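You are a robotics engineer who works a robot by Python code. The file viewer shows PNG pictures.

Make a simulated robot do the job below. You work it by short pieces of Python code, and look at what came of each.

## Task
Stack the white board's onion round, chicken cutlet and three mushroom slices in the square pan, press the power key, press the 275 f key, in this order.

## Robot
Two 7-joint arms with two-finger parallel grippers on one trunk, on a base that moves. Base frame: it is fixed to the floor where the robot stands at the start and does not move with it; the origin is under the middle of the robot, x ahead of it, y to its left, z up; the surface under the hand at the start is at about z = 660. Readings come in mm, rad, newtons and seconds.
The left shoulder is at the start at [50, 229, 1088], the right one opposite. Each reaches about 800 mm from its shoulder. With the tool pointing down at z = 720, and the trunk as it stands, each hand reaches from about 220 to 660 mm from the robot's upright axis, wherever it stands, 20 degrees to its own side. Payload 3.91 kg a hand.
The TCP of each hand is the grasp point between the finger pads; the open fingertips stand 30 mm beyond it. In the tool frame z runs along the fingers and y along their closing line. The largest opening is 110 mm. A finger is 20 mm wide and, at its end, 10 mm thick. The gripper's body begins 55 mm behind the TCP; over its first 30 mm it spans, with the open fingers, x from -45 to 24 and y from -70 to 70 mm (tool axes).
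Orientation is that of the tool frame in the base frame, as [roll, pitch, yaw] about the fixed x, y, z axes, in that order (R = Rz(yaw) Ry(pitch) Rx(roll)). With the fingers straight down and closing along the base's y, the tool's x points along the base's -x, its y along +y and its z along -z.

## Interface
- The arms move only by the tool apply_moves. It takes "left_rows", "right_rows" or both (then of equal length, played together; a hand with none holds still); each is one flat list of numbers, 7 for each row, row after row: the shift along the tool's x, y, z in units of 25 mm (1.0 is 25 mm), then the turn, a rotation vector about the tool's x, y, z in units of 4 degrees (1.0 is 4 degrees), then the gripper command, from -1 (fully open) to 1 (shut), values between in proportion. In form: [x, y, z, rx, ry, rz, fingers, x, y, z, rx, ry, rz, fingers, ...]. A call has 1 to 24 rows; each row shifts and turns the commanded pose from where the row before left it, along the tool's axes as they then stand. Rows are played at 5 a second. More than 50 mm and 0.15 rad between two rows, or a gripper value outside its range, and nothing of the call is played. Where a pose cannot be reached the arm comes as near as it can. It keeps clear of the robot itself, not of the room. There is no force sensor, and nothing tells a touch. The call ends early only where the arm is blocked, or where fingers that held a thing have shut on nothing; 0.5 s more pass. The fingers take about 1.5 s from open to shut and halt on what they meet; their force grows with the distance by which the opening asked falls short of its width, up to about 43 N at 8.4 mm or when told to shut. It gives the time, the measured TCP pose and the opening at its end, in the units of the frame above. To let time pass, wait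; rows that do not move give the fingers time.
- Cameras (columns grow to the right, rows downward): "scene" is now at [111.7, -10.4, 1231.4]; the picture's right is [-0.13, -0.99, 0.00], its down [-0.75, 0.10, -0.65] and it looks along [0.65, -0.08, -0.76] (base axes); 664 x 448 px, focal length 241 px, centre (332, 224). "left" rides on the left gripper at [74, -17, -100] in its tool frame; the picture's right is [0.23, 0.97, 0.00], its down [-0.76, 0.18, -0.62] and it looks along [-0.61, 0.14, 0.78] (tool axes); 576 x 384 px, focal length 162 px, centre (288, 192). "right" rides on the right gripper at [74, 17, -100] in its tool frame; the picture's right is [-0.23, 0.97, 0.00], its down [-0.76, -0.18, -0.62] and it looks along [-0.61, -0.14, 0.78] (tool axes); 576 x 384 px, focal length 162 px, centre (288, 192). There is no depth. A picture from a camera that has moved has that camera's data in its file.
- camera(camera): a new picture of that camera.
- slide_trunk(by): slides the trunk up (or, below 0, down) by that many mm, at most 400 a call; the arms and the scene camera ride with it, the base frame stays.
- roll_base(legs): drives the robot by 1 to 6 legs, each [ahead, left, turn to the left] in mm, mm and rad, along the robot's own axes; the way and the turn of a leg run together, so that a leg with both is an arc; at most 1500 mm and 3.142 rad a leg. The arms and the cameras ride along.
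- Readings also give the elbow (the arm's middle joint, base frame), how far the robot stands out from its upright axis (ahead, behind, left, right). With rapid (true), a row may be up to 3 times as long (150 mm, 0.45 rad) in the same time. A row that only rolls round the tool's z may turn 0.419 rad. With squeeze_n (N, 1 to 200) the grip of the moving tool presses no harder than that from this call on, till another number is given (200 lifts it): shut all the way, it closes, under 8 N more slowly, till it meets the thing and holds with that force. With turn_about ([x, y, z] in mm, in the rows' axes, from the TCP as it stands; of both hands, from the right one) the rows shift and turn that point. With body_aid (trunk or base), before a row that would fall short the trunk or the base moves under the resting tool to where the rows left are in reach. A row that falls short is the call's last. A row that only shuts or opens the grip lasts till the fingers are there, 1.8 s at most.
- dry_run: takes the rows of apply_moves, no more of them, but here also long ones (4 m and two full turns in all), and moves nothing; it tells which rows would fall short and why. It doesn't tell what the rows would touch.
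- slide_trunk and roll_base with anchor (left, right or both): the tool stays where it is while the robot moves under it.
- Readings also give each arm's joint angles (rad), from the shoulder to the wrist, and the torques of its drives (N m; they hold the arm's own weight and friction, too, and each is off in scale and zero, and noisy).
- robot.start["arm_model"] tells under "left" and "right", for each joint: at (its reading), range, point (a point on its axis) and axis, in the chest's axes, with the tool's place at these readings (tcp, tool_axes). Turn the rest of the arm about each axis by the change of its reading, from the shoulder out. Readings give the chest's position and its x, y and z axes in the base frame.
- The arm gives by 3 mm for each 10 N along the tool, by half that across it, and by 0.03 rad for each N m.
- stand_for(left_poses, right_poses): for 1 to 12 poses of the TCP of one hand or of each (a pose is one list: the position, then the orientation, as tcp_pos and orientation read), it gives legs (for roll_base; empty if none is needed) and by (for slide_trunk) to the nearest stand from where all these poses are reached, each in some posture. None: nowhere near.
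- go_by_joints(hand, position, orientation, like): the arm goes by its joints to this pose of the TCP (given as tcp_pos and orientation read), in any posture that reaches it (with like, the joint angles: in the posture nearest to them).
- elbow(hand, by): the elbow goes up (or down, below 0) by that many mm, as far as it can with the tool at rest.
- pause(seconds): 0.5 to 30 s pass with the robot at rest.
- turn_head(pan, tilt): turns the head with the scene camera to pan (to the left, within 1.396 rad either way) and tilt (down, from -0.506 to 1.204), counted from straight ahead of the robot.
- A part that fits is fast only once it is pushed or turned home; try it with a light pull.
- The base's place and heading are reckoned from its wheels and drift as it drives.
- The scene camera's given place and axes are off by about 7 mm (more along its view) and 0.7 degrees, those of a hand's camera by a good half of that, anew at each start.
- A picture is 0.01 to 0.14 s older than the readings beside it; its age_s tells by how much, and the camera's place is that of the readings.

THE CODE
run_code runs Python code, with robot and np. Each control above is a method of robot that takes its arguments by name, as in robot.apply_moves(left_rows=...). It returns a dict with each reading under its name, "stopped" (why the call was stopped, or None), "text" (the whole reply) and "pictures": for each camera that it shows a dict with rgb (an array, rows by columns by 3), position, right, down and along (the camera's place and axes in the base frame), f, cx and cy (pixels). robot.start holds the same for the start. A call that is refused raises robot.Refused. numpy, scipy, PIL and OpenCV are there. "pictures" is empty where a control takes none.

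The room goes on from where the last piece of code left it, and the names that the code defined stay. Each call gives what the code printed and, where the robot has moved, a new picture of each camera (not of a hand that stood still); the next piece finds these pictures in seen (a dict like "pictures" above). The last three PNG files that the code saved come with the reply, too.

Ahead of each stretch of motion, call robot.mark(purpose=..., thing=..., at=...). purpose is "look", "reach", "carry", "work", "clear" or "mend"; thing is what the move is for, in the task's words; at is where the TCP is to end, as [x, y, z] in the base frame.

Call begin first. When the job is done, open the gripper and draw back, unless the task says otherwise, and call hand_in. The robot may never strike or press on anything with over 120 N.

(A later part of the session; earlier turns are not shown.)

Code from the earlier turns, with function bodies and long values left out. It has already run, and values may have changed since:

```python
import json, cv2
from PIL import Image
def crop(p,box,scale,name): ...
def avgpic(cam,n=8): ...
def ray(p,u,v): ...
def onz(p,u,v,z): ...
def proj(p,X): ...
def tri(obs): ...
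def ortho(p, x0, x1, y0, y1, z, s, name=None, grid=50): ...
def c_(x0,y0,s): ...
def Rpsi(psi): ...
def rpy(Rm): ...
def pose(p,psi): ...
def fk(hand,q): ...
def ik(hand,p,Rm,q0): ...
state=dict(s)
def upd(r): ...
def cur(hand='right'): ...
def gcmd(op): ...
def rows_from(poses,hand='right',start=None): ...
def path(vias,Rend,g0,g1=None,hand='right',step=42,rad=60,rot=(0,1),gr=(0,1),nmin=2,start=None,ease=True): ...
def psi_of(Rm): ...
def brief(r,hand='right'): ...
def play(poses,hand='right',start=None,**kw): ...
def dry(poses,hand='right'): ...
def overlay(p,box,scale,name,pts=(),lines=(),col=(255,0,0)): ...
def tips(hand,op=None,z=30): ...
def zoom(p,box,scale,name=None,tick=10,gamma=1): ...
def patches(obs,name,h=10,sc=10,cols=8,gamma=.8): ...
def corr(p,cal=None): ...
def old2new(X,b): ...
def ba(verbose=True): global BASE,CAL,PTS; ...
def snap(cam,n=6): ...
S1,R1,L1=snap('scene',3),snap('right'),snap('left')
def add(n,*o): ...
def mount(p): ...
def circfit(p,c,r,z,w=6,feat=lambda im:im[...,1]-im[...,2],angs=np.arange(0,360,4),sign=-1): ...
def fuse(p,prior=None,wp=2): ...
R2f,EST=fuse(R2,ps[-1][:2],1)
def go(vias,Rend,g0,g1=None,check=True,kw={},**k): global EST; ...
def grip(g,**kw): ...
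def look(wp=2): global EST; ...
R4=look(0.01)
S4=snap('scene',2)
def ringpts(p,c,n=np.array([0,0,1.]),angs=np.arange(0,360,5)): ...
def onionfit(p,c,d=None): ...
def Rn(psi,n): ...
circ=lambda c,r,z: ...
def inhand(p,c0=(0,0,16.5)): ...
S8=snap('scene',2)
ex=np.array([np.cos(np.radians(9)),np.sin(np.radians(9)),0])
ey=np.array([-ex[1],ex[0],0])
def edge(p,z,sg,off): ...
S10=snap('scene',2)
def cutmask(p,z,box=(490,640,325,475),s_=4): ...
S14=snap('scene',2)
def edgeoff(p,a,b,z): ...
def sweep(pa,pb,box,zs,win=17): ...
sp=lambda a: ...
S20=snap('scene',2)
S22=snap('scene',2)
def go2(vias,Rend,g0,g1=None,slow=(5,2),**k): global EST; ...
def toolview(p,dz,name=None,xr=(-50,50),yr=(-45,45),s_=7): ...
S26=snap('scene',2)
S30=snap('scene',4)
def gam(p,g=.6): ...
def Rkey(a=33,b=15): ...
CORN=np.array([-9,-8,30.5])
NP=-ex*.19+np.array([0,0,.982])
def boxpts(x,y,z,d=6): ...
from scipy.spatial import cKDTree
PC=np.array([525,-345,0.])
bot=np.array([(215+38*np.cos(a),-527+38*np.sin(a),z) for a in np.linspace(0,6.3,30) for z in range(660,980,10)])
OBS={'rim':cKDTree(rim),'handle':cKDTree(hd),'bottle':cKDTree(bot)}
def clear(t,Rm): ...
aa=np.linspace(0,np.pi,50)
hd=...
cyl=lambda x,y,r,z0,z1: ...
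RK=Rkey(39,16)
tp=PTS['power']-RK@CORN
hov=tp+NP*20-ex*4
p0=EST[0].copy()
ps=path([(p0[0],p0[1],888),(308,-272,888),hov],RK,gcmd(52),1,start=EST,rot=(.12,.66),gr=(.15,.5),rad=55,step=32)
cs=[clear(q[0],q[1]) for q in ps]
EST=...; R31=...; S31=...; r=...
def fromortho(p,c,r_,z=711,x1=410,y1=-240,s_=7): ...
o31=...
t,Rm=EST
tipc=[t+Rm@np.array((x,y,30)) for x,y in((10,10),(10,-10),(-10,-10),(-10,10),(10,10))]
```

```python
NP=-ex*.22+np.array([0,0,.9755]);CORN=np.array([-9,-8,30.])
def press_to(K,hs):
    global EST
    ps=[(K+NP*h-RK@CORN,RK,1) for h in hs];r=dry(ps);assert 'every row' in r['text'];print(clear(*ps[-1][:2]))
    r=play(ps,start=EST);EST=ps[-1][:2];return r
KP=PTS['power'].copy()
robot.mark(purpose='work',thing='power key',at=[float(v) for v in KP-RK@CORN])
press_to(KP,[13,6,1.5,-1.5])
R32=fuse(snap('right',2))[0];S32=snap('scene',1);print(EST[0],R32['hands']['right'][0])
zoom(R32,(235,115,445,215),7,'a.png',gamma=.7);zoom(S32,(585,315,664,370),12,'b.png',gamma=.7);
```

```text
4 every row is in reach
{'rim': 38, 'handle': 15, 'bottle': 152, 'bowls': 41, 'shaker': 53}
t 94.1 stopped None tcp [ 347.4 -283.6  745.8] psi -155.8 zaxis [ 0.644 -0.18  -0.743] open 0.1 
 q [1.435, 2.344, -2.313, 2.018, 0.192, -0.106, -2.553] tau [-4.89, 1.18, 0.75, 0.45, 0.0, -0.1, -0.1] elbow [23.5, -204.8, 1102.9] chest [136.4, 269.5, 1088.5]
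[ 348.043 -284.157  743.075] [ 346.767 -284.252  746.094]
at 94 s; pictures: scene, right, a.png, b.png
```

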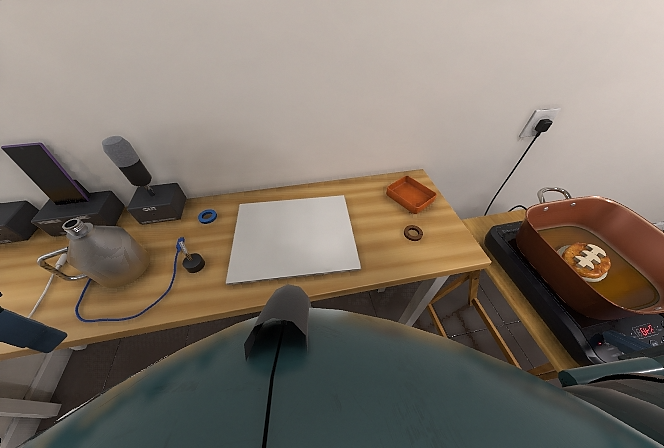

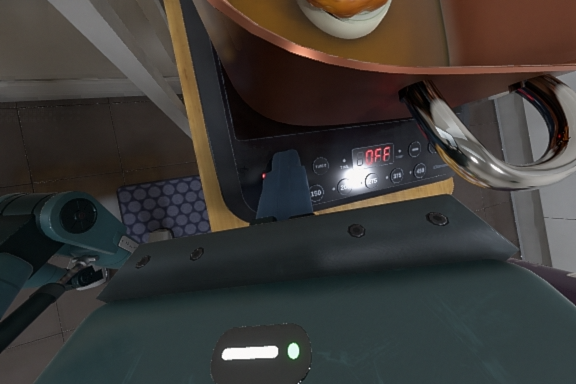

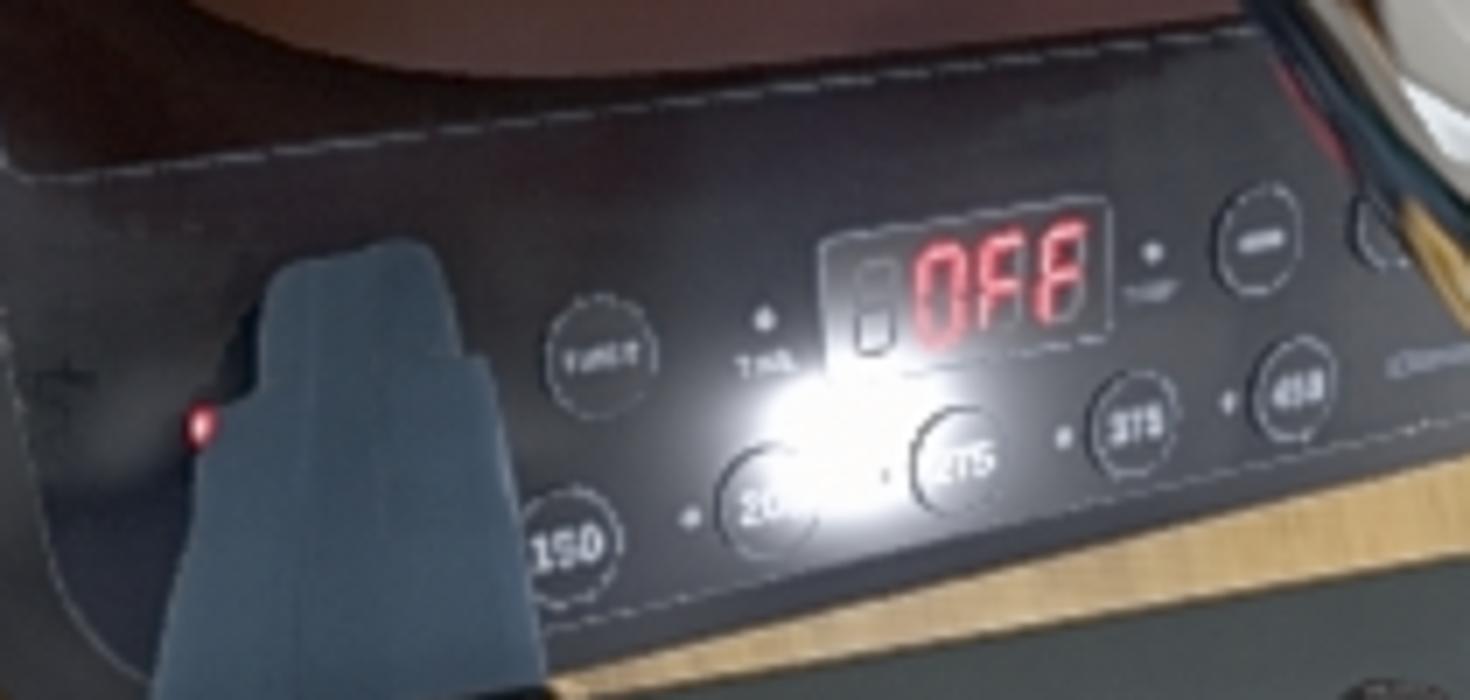

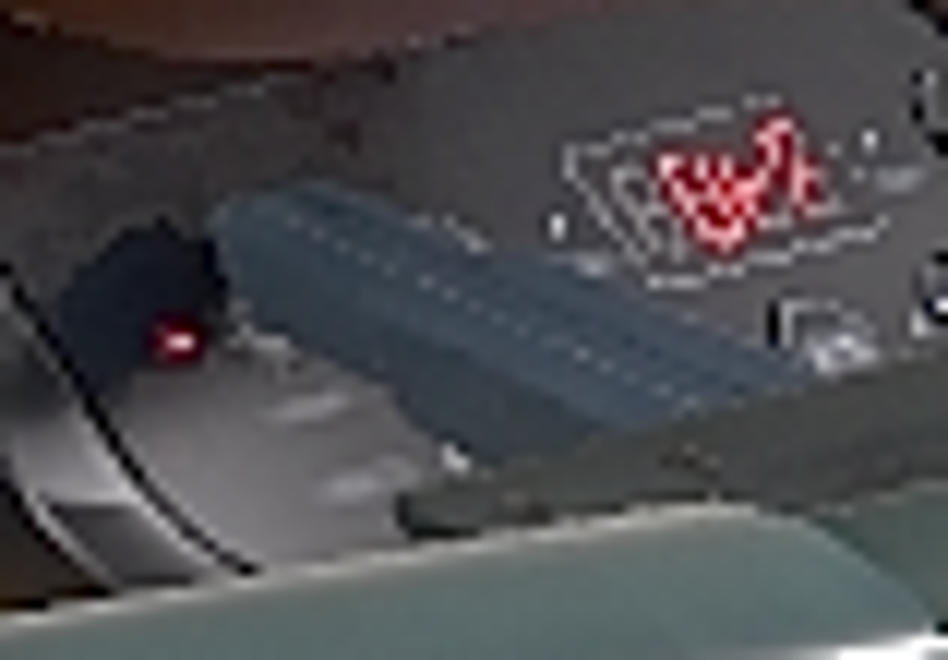

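```python
def jac(q,pt=CORN):
    q=np.array(q);f=lambda q:(lambda t,Rm,_:t+Rm@pt)(*fk('right',q));return np.array([(f(q+np.eye(7)[i]*1e-5)-f(q))/1e-5 for i in range(7)]).T/1000
J=np.array(state['chest axes']).T@jac(state['right_joint angles']);print(J.round(3))
dt=np.array(state['right_joint torques'])-[-4.41,2.52,5.43,1.1,.01,.19,.03];print(dt,'F on tip',np.linalg.lstsq(J.T,-dt,rcond=None)[0], 'normal only',np.linalg.lstsq((J.T@NP)[:,None],-dt,rcond=None)[0])
t,Rm=R32['hands']['right'];h=c_(235,115,7)
print('corner',t+Rm@CORN,'led',onz(corr(R32),*h(205,426),712.5),'k2',onz(corr(R32),*h(601,357),714),'k5',onz(corr(R32),*h(962,462),708.7))
r=upd(robot.pause(seconds=1.0));brief(r)
R33=fuse(snap('right',2))[0];S33=snap('scene',1)
zoom(R33,(235,115,445,215),7,'a.png',gamma=.7)
Image.fromarray(np.hstack([zoom(p,(474,170,664,380),4.5,gamma=.7) for p in (S31,S33)])).save('b.png')
```

```text
[[ 0.373 -0.322  0.321  0.215 -0.009  0.121  0.005]
 [ 0.034 -0.202 -0.219  0.465  0.025  0.174  0.011]
 [ 0.122  0.046  0.325  0.091 -0.012  0.059  0.001]]
[-0.48 -1.34 -4.68 -0.65 -0.01 -0.29 -0.13] F on tip [-2.519 -0.661 15.681] normal only [16.924]
corner [ 358.188 -285.291  715.871] led [ 356.452 -270.727  712.5  ] k2 [ 365.42  -323.382  714.   ] k5 [ 351.358 -383.11   708.7  ]
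t 95.1 stopped None tcp [ 347.4 -283.6  745.8] psi -155.6 zaxis [ 0.647 -0.178 -0.741] open 0.1 
 q [1.436, 2.346, -2.313, 2.018, 0.19, -0.106, -2.553] tau [-5.3, 1.24, 0.9, 0.54, 0.08, -0.22, 0.0] elbow [21.6, -201.9, 1102.9] chest [136.4, 269.5, 1088.3]
at 95 s; pictures: scene, a.png, b.png
```

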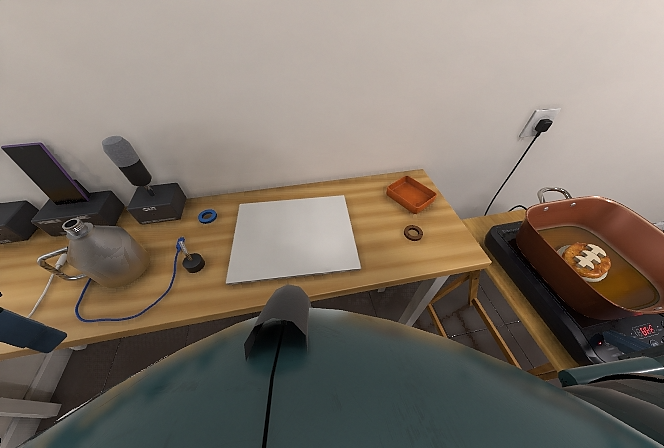

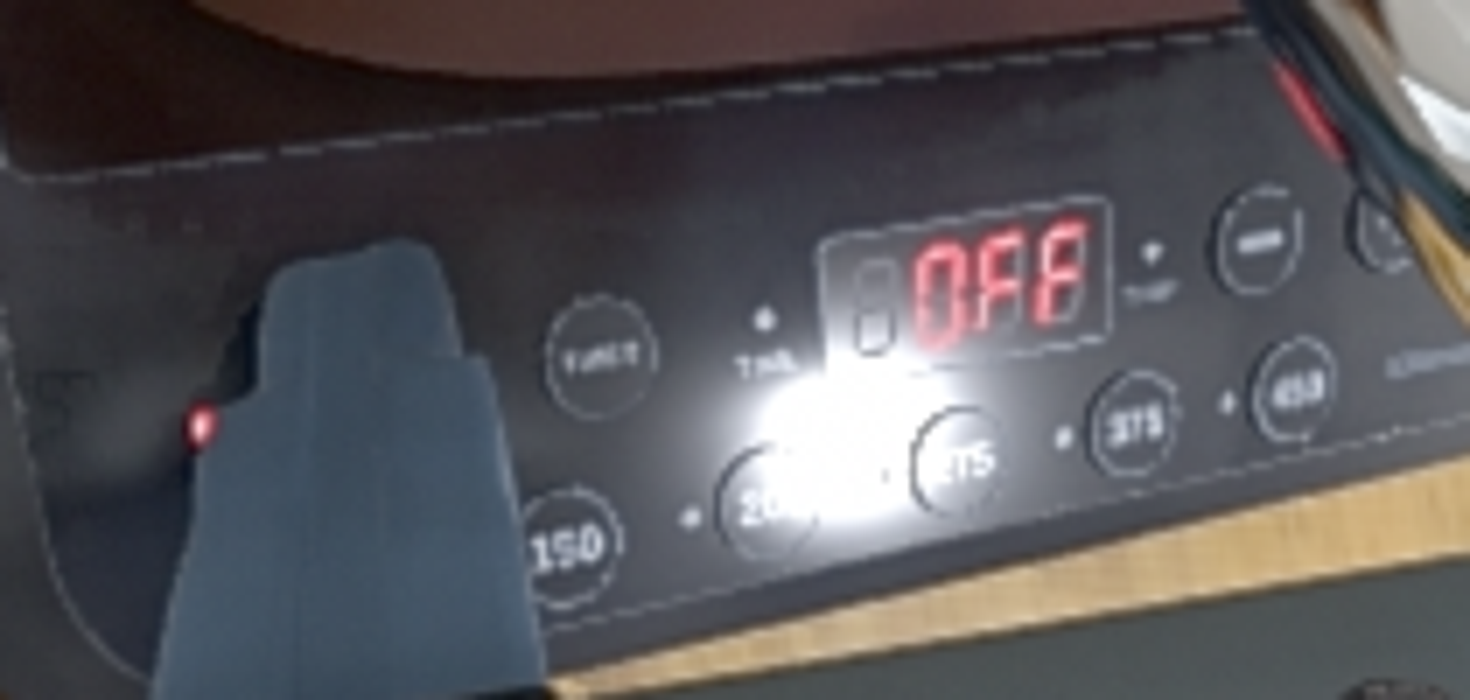

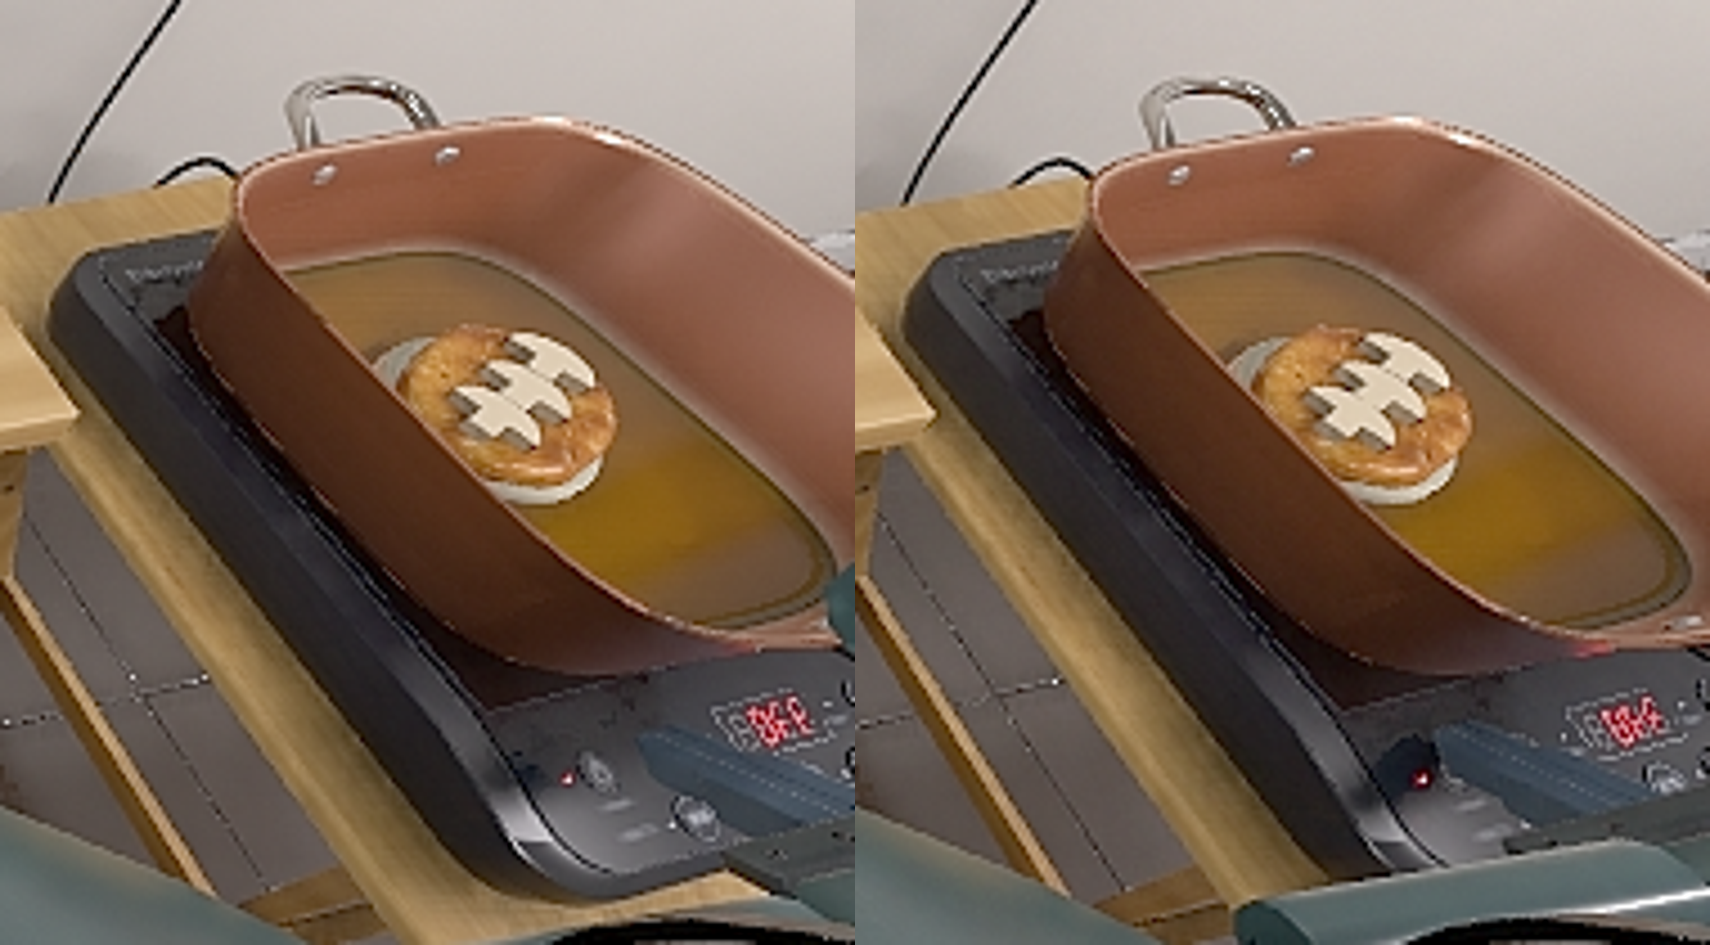

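```python
robot.mark(purpose='clear',thing='power key',at=[float(v) for v in KP+NP*12-RK@CORN])
press_to(KP,[5,12])
R34=look(1);S34=snap('scene',1)
zoom(R34,(235,115,445,215),7,'a.png',gamma=.7);zoom(S34,(585,315,664,370),12,'b.png',gamma=.7);
```

```text
2 every row is in reach
{'rim': 42, 'handle': 25, 'bottle': 151, 'bowls': 52, 'shaker': 57}
t 95.9 stopped None tcp [ 345.3 -284.4  755.6] psi -156.1 zaxis [ 0.639 -0.177 -0.748] open 0.1 
 q [1.379, 2.354, -2.271, 2.042, 0.202, -0.101, -2.539] tau [-4.17, 1.82, 5.26, 0.85, -0.02, 0.35, 0.04] elbow [21.7, -204.1, 1116.0] chest [137.5, 268.3, 1087.9]
est [ 344.183 -284.368  755.65 ] -156.19 [ 0.64  -0.178 -0.748]
at 96 s; pictures: scene, right, a.png, b.png
```

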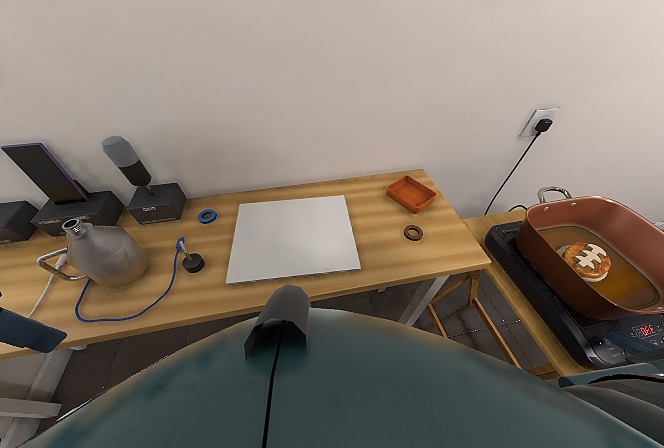

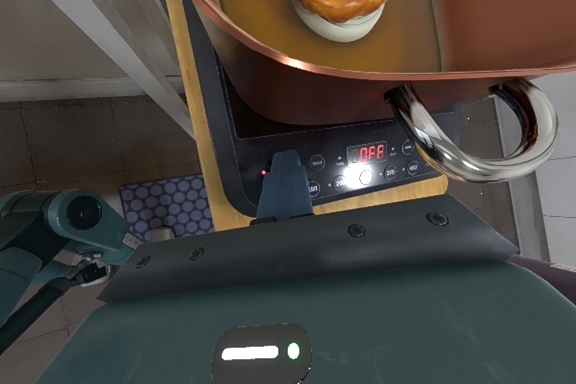

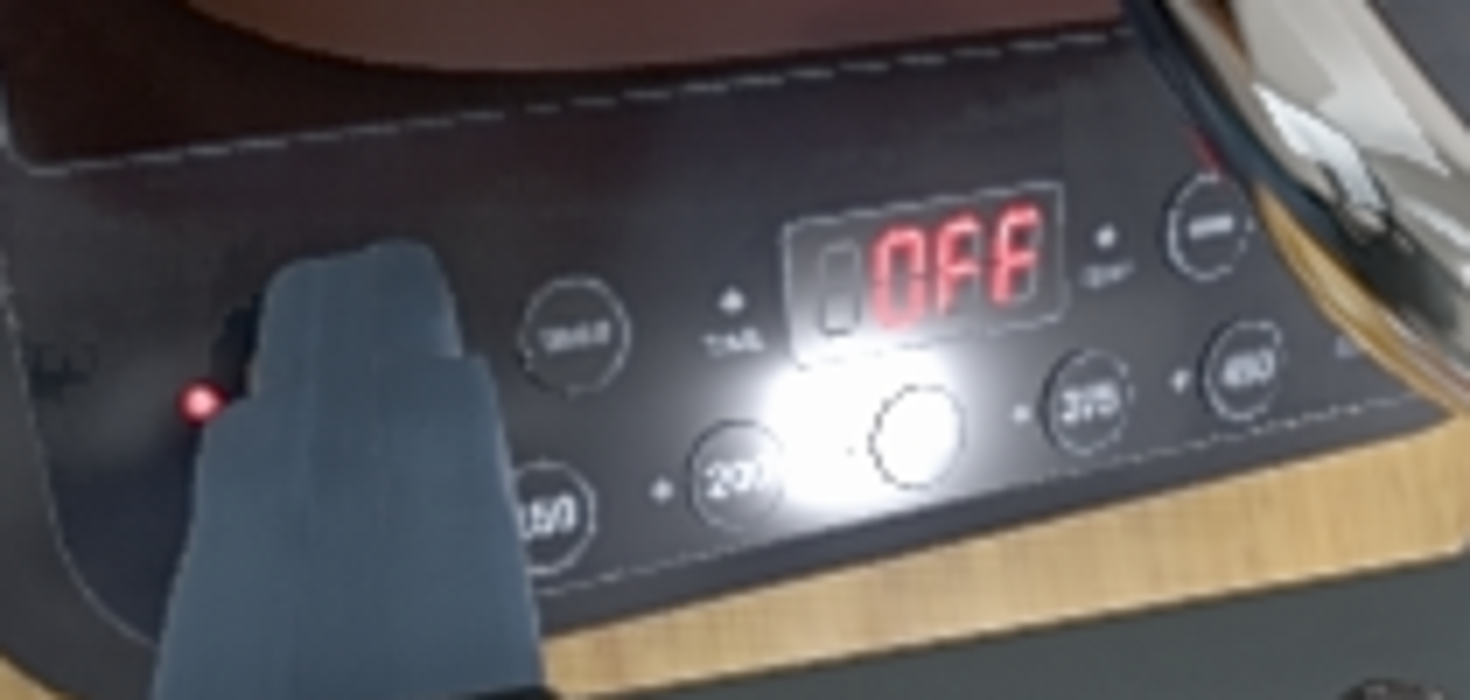

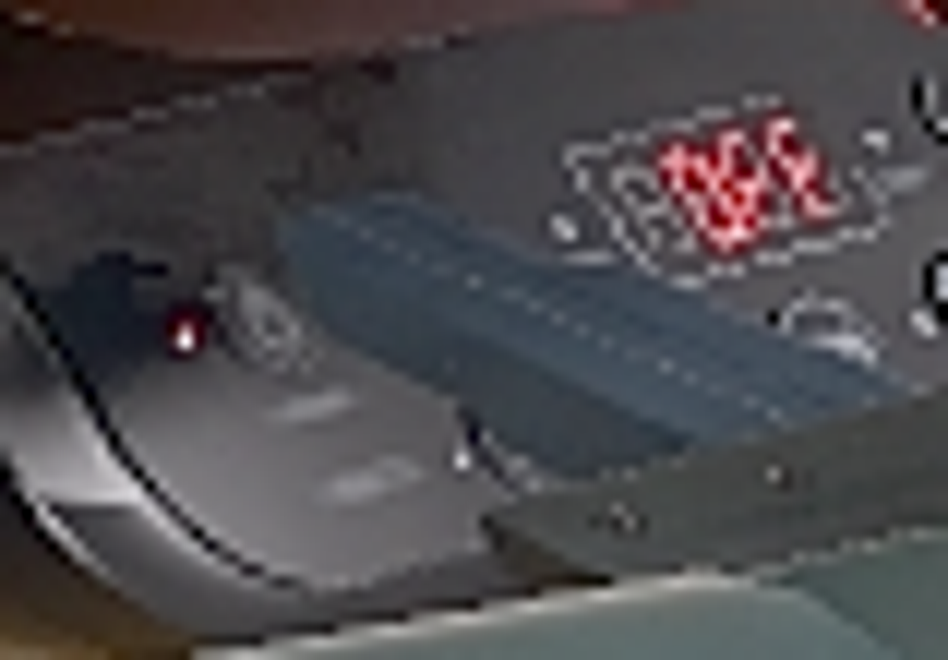

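```python
S34=snap('scene',6)
box=(594,328,626,356)
def outl(p,hp):
    t,Rm=hp['hands']['right'];return [[t+Rm@np.array((x,y,30)) for x,y in((10,10),(10,-10),(-10,-10),(-10,10),(10,10))],[t+Rm@np.array((-10,-10,z)) for z in(30,5)]]
top=np.hstack([zoom(p,box,14,gamma=.6) for p in (S8,S31,S32,S33,S34)])
bot_=np.hstack([cv2.resize((255*(np.clip(p['rgb'][box[1]:box[3],box[0]:box[2]],0,255)/255)**.6).astype(np.uint8),None,fx=14,fy=14,interpolation=cv2.INTER_NEAREST) for p in (S8,S31,S32,S33,S34)])
Image.fromarray(np.vstack([top,bot_])).save('a.png')
Image.fromarray(np.hstack([overlay(gam(corr(p)),box,20,None,[KP],outl(p,hp)) for p,hp in ((S31,R31),(S33,R33),(S34,R34))])).save('b.png')
zoom(R33,(335,130,445,200),13,'c.png',gamma=.7)
q=[1.435,2.345,-2.313,2.018,.191,-.106,-2.553]
dt=(np.array([-4.89,1.18,.75,.45,0,-.1,-.1])+[-5.3,1.24,.9,.54,.08,-.22,0])/2-np.array([-4.2,1.9,5.25,.9,-.005,.27,.035])
wt=1/np.array([.6,.6,.4,.4,.07,.09,.07])
for nm,pt in(('corner',CORN),('thick corner',(-10,-15,30)),('step',(-10,-15,8)),('body/handle',(26,66,-55)),('camera/rim',(80,17,-60)),('body low',(-45,-66,-55))):
    J=np.array(state['chest axes']).T@jac(q,np.array(pt,float));F,res,_,_=np.linalg.lstsq(J.T*wt[:,None],-dt*wt,rcond=None);print(nm,F,res)
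```

```text
corner [-0.534 -1.251 12.371] [6.046]
thick corner [-0.455 -1.51  12.559] [3.343]
step [-0.302 -1.565 13.114] [2.437]
body/handle [ 2.455 -2.833  6.794] [53.212]
camera/rim [ 1.761 -1.004  8.115] [25.539]
body low [ 1.631 -3.628 14.679] [7.052]
at 96 s; pictures: b.png, c.png
```

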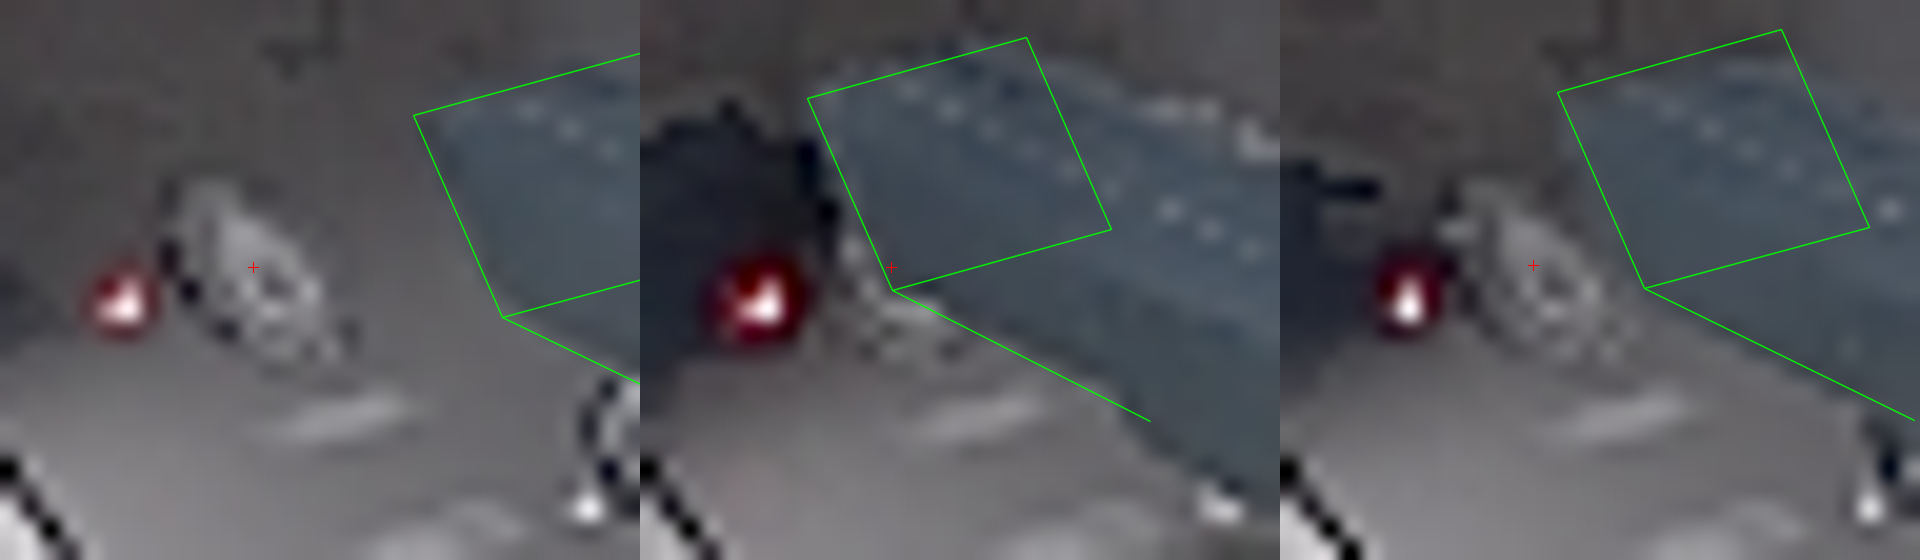

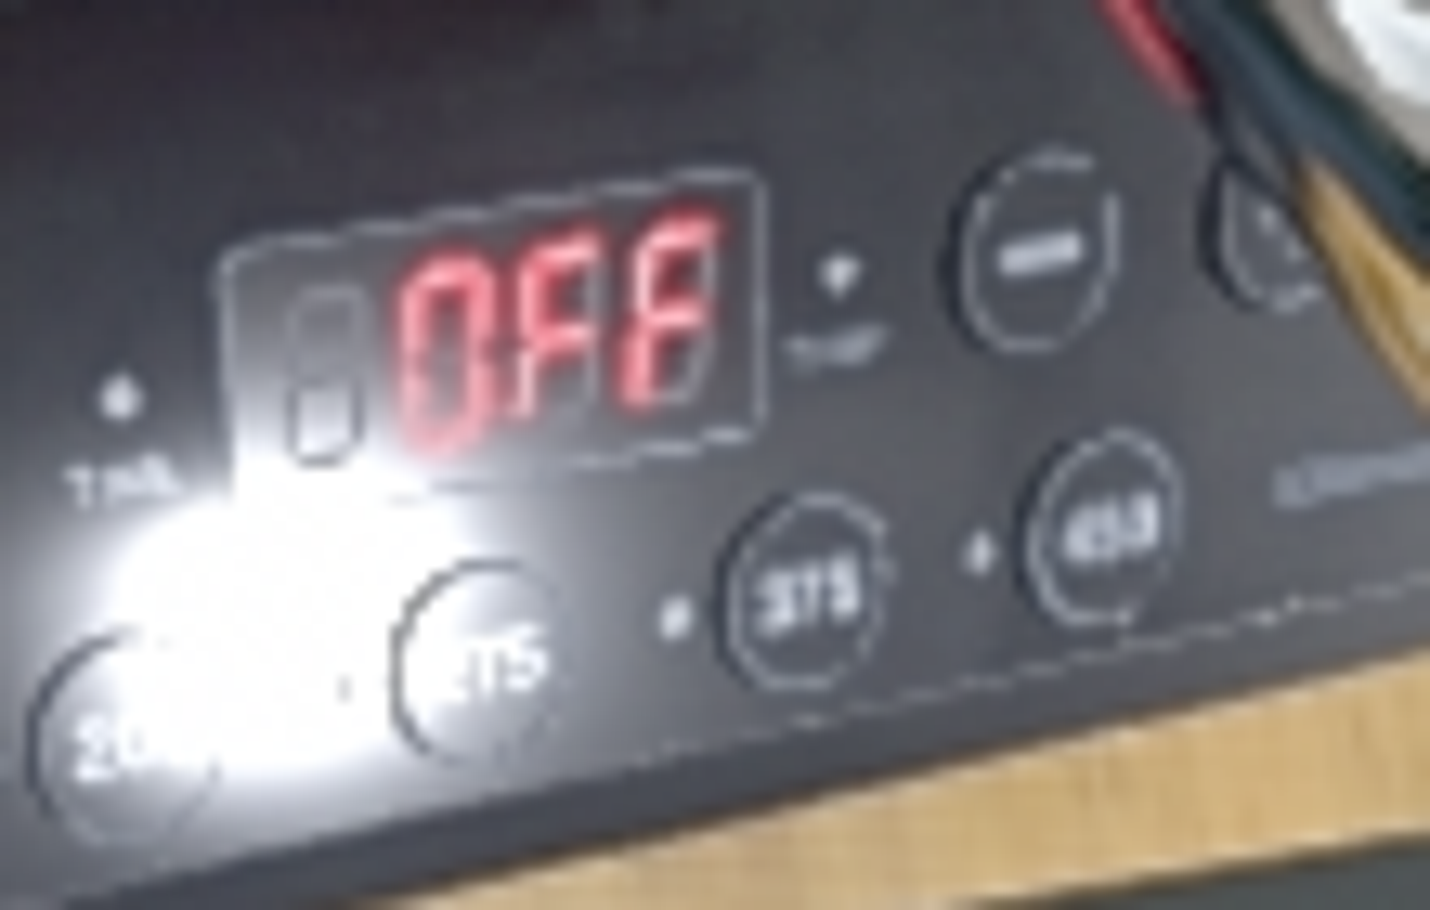

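```python
box=(596,330,622,354)
nn=lambda p:cv2.resize(np.clip(p['rgb'][box[1]:box[3],box[0]:box[2]]*2,0,255).astype(np.uint8),None,fx=12,fy=12,interpolation=cv2.INTER_NEAREST)
cu=lambda p:cv2.resize(np.clip(p['rgb'][box[1]:box[3],box[0]:box[2]]*2,0,255).astype(np.uint8),None,fx=12,fy=12,interpolation=cv2.INTER_CUBIC)
seq=(S26,S30,S31,S32,S33,S34)
Image.fromarray(np.vstack([np.hstack([cu(p) for p in seq]),np.hstack([nn(p) for p in seq]),np.hstack([nn(p) for p in (S1,S4,S8,S10,S14,S20)])])).save('a.png')
for p in (S31,S32,S33,S34): print(p['rgb'][339:350,601:614,1].round().astype(int),'\n')
```

```text
[[ 28  37  58  44  98 106  67  42  42  34  38  40  40]
 [ 30   6  45  50  94 102  96  82  45  42  40  42  43]
 [ 26   6  46  48  86  86  60  93  64  47  40  44  45]
 [ 14  40   2  52  50 112  42  58 117  47  43  47  48]
 [ 19  45  29  42  62  71 116  87  86  58  49  50  50]
 [ 32  48  53  31  13  72  54  66  75  54  30  52  50]
 [ 48  52  54  57  44  50  70  75  43  78  40  52  52]
 [ 56  56  58  57  57  58  44  48  55  54  53  52  51]
 [ 61  61  60  62  62  61  60  58  54  50  50  70  72]
 [ 66  66  66  66  66  62  61  68  86  95 102 110  98]
 [ 72  72  70  70  67  73  79  90 102  98  92  78  64]] 

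[[  6   4   7  27  28  29  29  30  31  33  33  34  35]
 [  4   9   6  49  50  26  30  31  32  32  33  31  32]
 [  3  15  17  39  34  25  28  29  30  32  31  32  33]
 [  0   4  15  19  79  33  22  18  26  31  31  32  32]
 [  3   8  23  60  48  86  96  95  27  26  28  31  33]
 [  0  31  26  20  24  45  62  66  58  34  34  24  30]
 [ 17  41  34  37  31  43  41  58  28  43  54  51  33]
 [ 39  37  42  44  45  48  41  60  52  54  50  51  54]
 [ 42  45  51  50  53  54  52  51  49  48  49  66  65]
 [ 50  52  53  57  56  59  56  64  80  87  92 101  85]
 [ 56  62  60  62  62  68  76  87  95  91  85  71  56]] 

[[  5   5   4  35  26  29  30  30  31  30  32  33  35]
 [  4  14   6  72  43  27  30  30  30  31  33  32  34]
 [  0  13  13  38  42  26  28  30  30  30  33  33  33]
 [  0   2  20  19  73  32  27  18  27  30  30  33  32]
 [  0   7  31  39  41  85  90  93  28  25  29  31  32]
 [  0  32  24  35  53  32  55  65  58  32  33  24  27]
 [ 18  40  31  35  26  61  58  54  27  42  54  51  33]
 [ 39  36  41  43  43  43  45  59  51  54  49  50  54]
 [ 40  45  45  49  51  52  51  48  49  48  50  66  69]
 [ 49  52  53  54  56  59  53  64  80  87  92 101  86]
 [ 56  62  60  60  62  68  73  85  94  89  85  70  57]] 

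[[ 16  56  56  28  71  80  54  27  33  39  33  34  35]
 [  5  12  28  30  68  76  72  64  36  36  33  34  35]
 [  2   0  33  27  52  68  47  68  56  43  33  32  36]
 [  0  17   9  38  34  80  35  45  93  42  47  32  33]
 [  4  21  11  32  50  48  94  71  72  57  48  44  36]
 [ 17  39  43  20  40  62  42  53  64  42  62  46  50]
 [ 34  41  47  44  34  42  55  68  44  68  45  48  50]
 [ 43  46  50  51  51  51  50  43  43  50  50  47  50]
 [ 50  52  53  58  56  56  56  54  51  47  48  68  70]
 [ 58  60  59  60  63  61  58  63  82  90  96 104  93]
 [ 62  67  66  66  65  70  76  84  97  95  88  76  62]]
at 96 s; pictures: a.png
```

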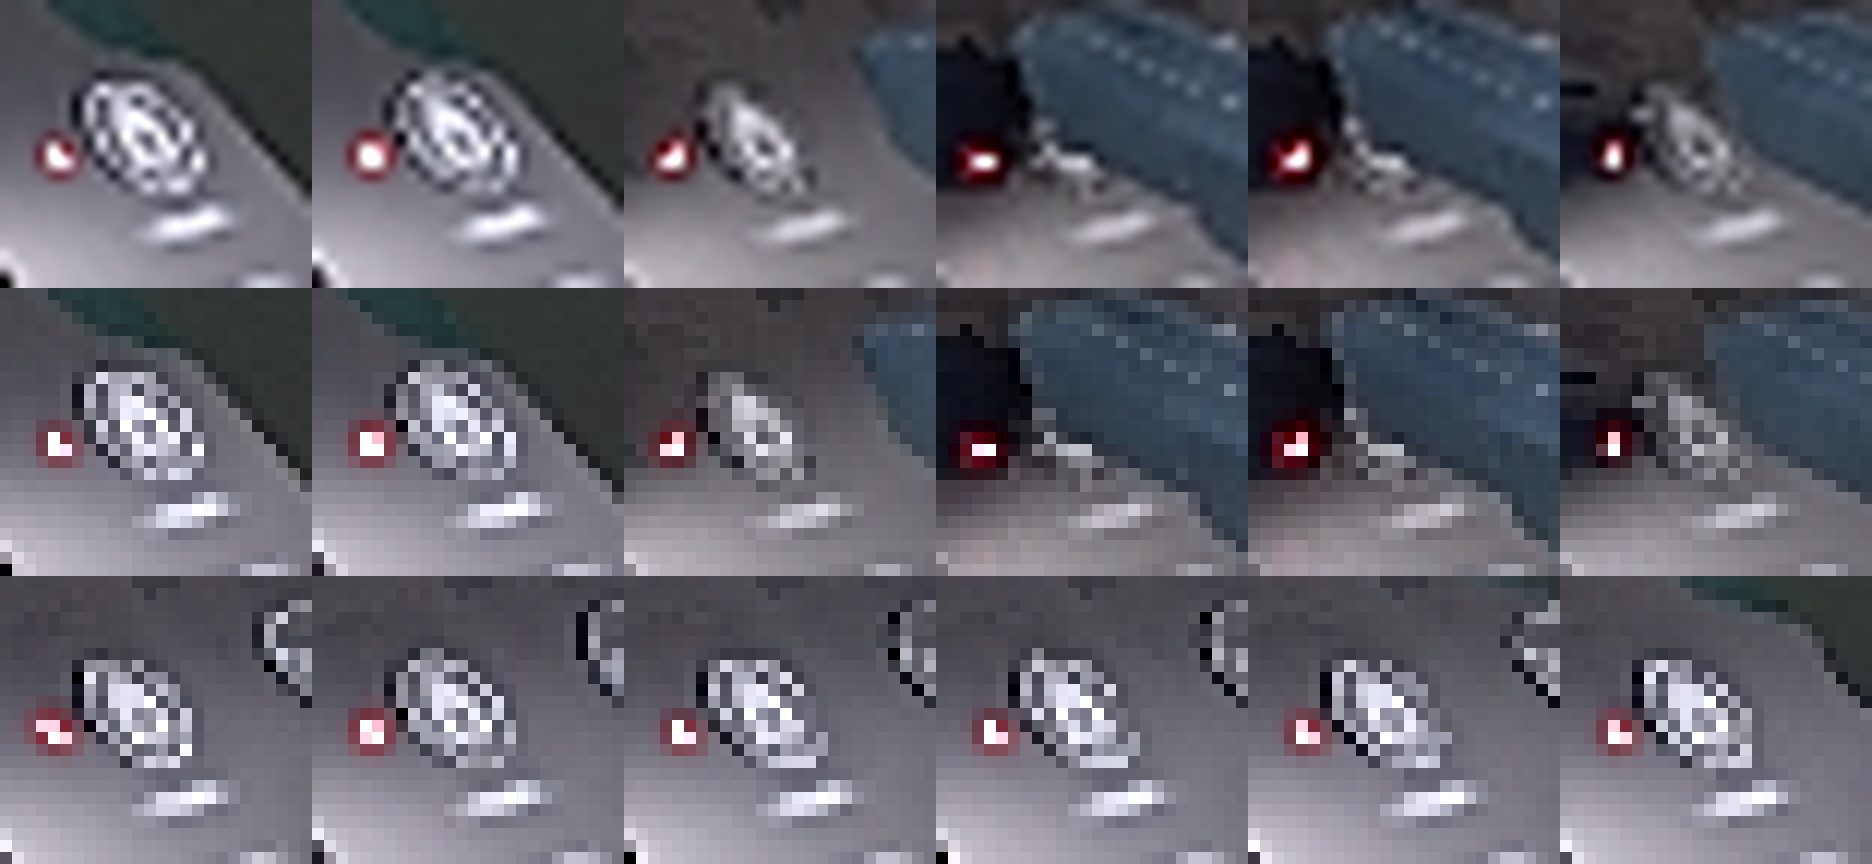

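```python
K5=np.array([351.6,-382.3,708.6]);hov=K5+NP*11-RK@CORN
ps=path([PTS['k3']+NP*15-ex*8-RK@CORN,hov],RK,1,start=EST,step=22,rad=25)
cs=[clear(q[0],q[1]) for q in ps]
for q,c in zip(ps,cs): print(q[0].round(),c,round((q[0]+RK@CORN-K5)@NP,1))
print('press',clear(K5-RK@CORN,RK))
r=dry(ps)
if 'every row' in r['text'] and min(min(c.values()) for c in cs)>=16:
    robot.mark(purpose='reach',thing='275 f key',at=[float(v) for v in K5-RK@CORN])
    r=play(ps,start=EST);EST=ps[-1][:2]
    R35=look(1);S35=snap('scene',3)
    overlay(gam(corr(R35)),(130,100,390,230),6,'a.png',[K5,KP,PTS['k2'],PTS['k3'],PTS['k4']],outl(R35,R35));zoom(S35,(585,315,664,370),12,'b.png',gamma=.7)
    ortho(gam(corr(R35)),310,410,-480,-240,708.6,7,'c.png',grid=10)
```

```text
[ 337. -294.  755.] {'rim': 50, 'handle': 27, 'bottle': 139, 'bowls': 46, 'shaker': 47} 13.3
[ 326. -311.  754.] {'rim': 61, 'handle': 30, 'bottle': 120, 'bowls': 39, 'shaker': 33} 15.1
[ 323. -331.  752.] {'rim': 66, 'handle': 29, 'bottle': 100, 'bowls': 36, 'shaker': 23} 15.2
[ 328. -351.  751.] {'rim': 63, 'handle': 23, 'bottle': 82, 'bowls': 34, 'shaker': 20} 13.7
[ 334. -370.  750.] {'rim': 60, 'handle': 18, 'bottle': 65, 'bowls': 34, 'shaker': 21} 12.0
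[ 338. -382.  750.] {'rim': 58, 'handle': 15, 'bottle': 55, 'bowls': 32, 'shaker': 26} 11.0
press {'rim': 48, 'handle': 13, 'bottle': 56, 'bowls': 22, 'shaker': 28}
6 every row is in reach
at 96 s; pictures: scene
```

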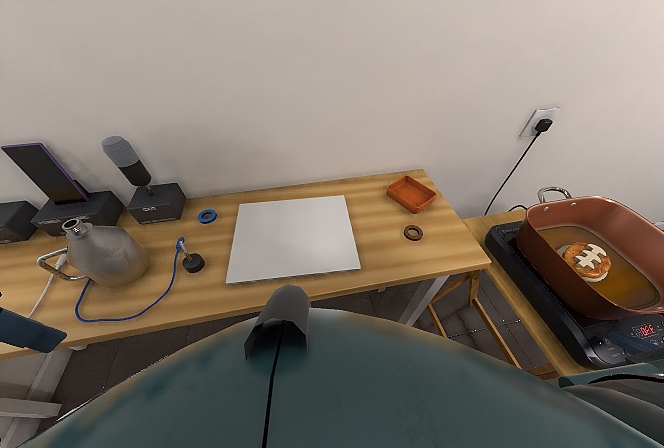

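```python
overlay(corr(R33),(376,40,576,220),5,'a.png',lines=[hd[i*50:(i+1)*50] for i in range(4)])
sh=[circ((172,-302),25,z) for z in (660,720,780)]+[circ((215,-527),38,z) for z in (660,800,900)]
Image.fromarray(np.hstack([overlay(corr(R4),(0,160,150,370),5,None,lines=sh),overlay(corr(R2f),(0,170,150,380),5,None,lines=sh)])).save('b.png')
```

```text
at 96 s; pictures: a.png, b.png
```

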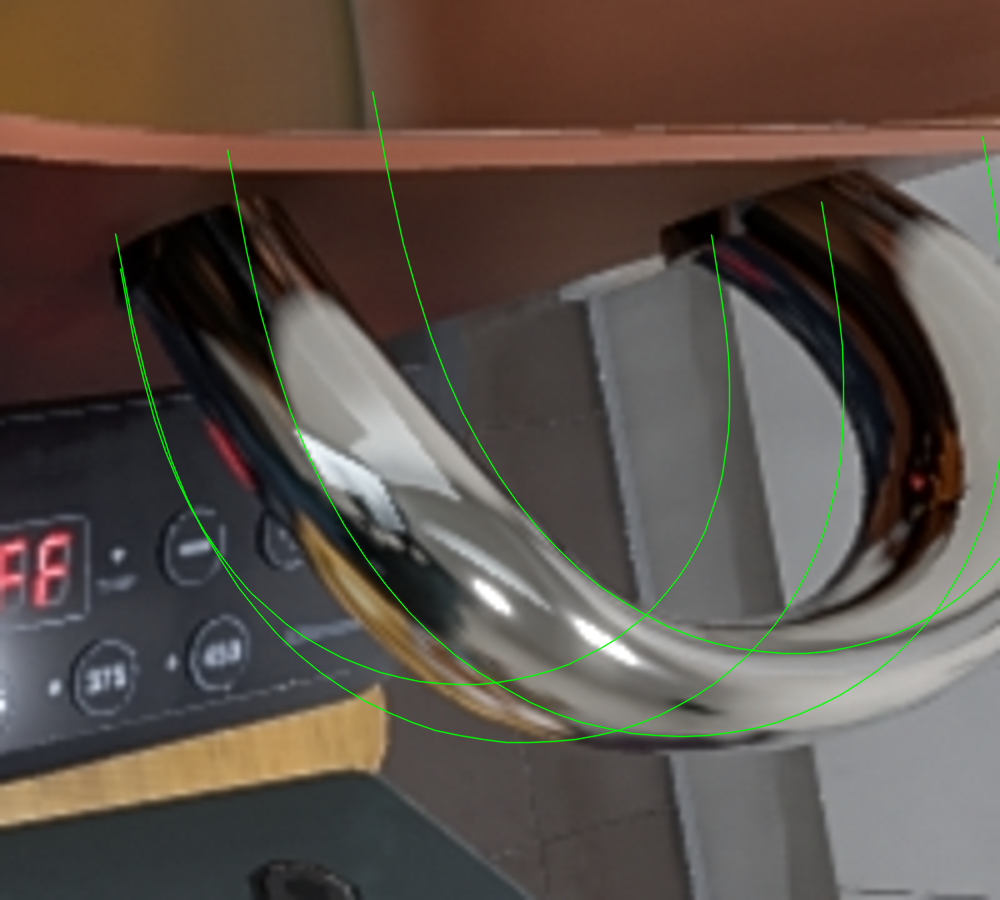

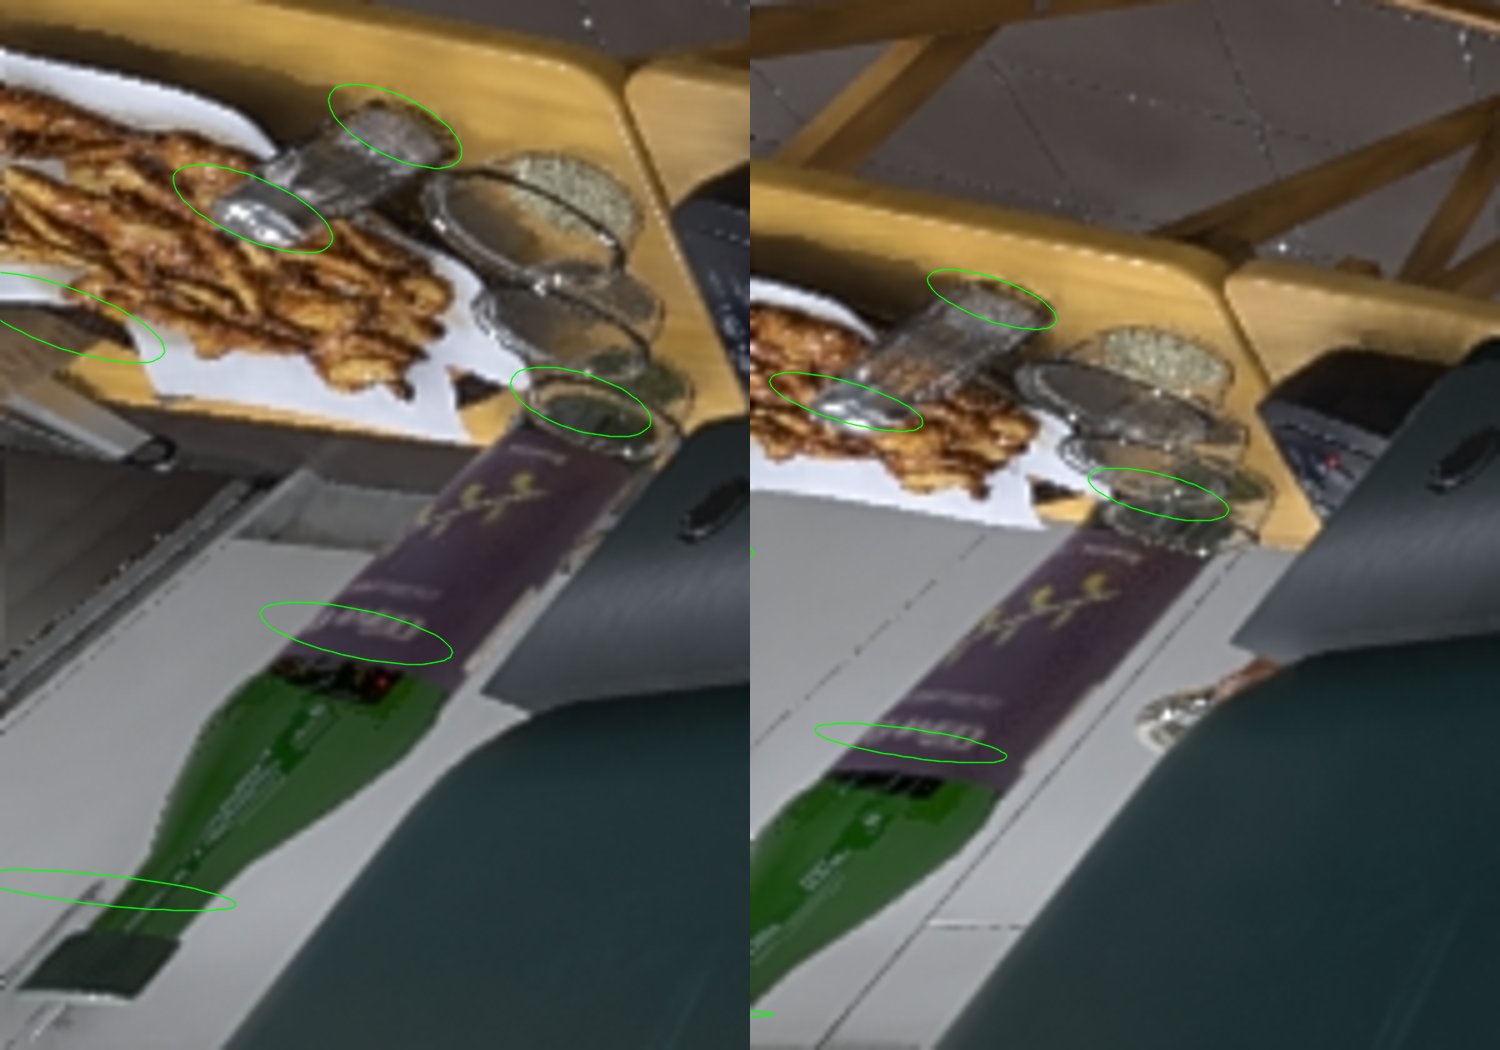

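```python
OBS['shaker']=cKDTree(cyl(172,-302,25,660,730));OBS['bottle']=cKDTree(bot+[12,-10,0])
RK=Rkey(41,16);hov=K5+NP*11-RK@CORN
ps=path([PTS['k3']+NP*15-ex*4-RK@CORN,hov],RK,1,start=EST,step=22,rad=25,rot=(0,.5))
cs=[clear(q[0],q[1]) for q in ps];print({k:min(c[k] for c in cs) for k in cs[0]},'press',clear(K5-RK@CORN,RK))
r=dry(ps)
if 'every row' in r['text'] and min(min(c.values()) for c in cs)>=14:
    robot.mark(purpose='reach',thing='275 f key',at=[float(v) for v in K5-RK@CORN])
    r=play(ps,start=EST);EST=ps[-1][:2]
    R35=look(1);S35=snap('scene',3)
    overlay(gam(corr(R35)),(130,100,390,230),6,'a.png',[K5,KP,PTS['k2'],PTS['k3'],PTS['k4']],outl(R35,R35));zoom(S35,(585,315,664,370),12,'b.png',gamma=.7)
    ortho(gam(corr(R35)),310,410,-480,-240,708.6,7,'c.png',grid=10)
```

```text
{'rim': 50, 'handle': 18, 'bottle': 60, 'bowls': 29, 'shaker': 47} press {'rim': 51, 'handle': 16, 'bottle': 61, 'bowls': 18, 'shaker': 47}
6 every row is in reach
t 97.5 stopped None tcp [ 335.9 -383.5  748.9] psi -155.1 zaxis [ 0.667 -0.172 -0.725] open 0.1 
 q [1.36, 2.224, -2.262, 1.644, 0.199, 0.229, -2.445] tau [-3.13, 3.25, 5.25, -0.17, 0.14, 0.18, -0.03] elbow [57.0, -225.3, 1113.3] chest [137.5, 268.3, 1087.9]
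est [ 335.75  -382.996  748.846] -155.06 [ 0.666 -0.172 -0.725]
at 98 s; pictures: scene, right, a.png, b.png, c.png
```

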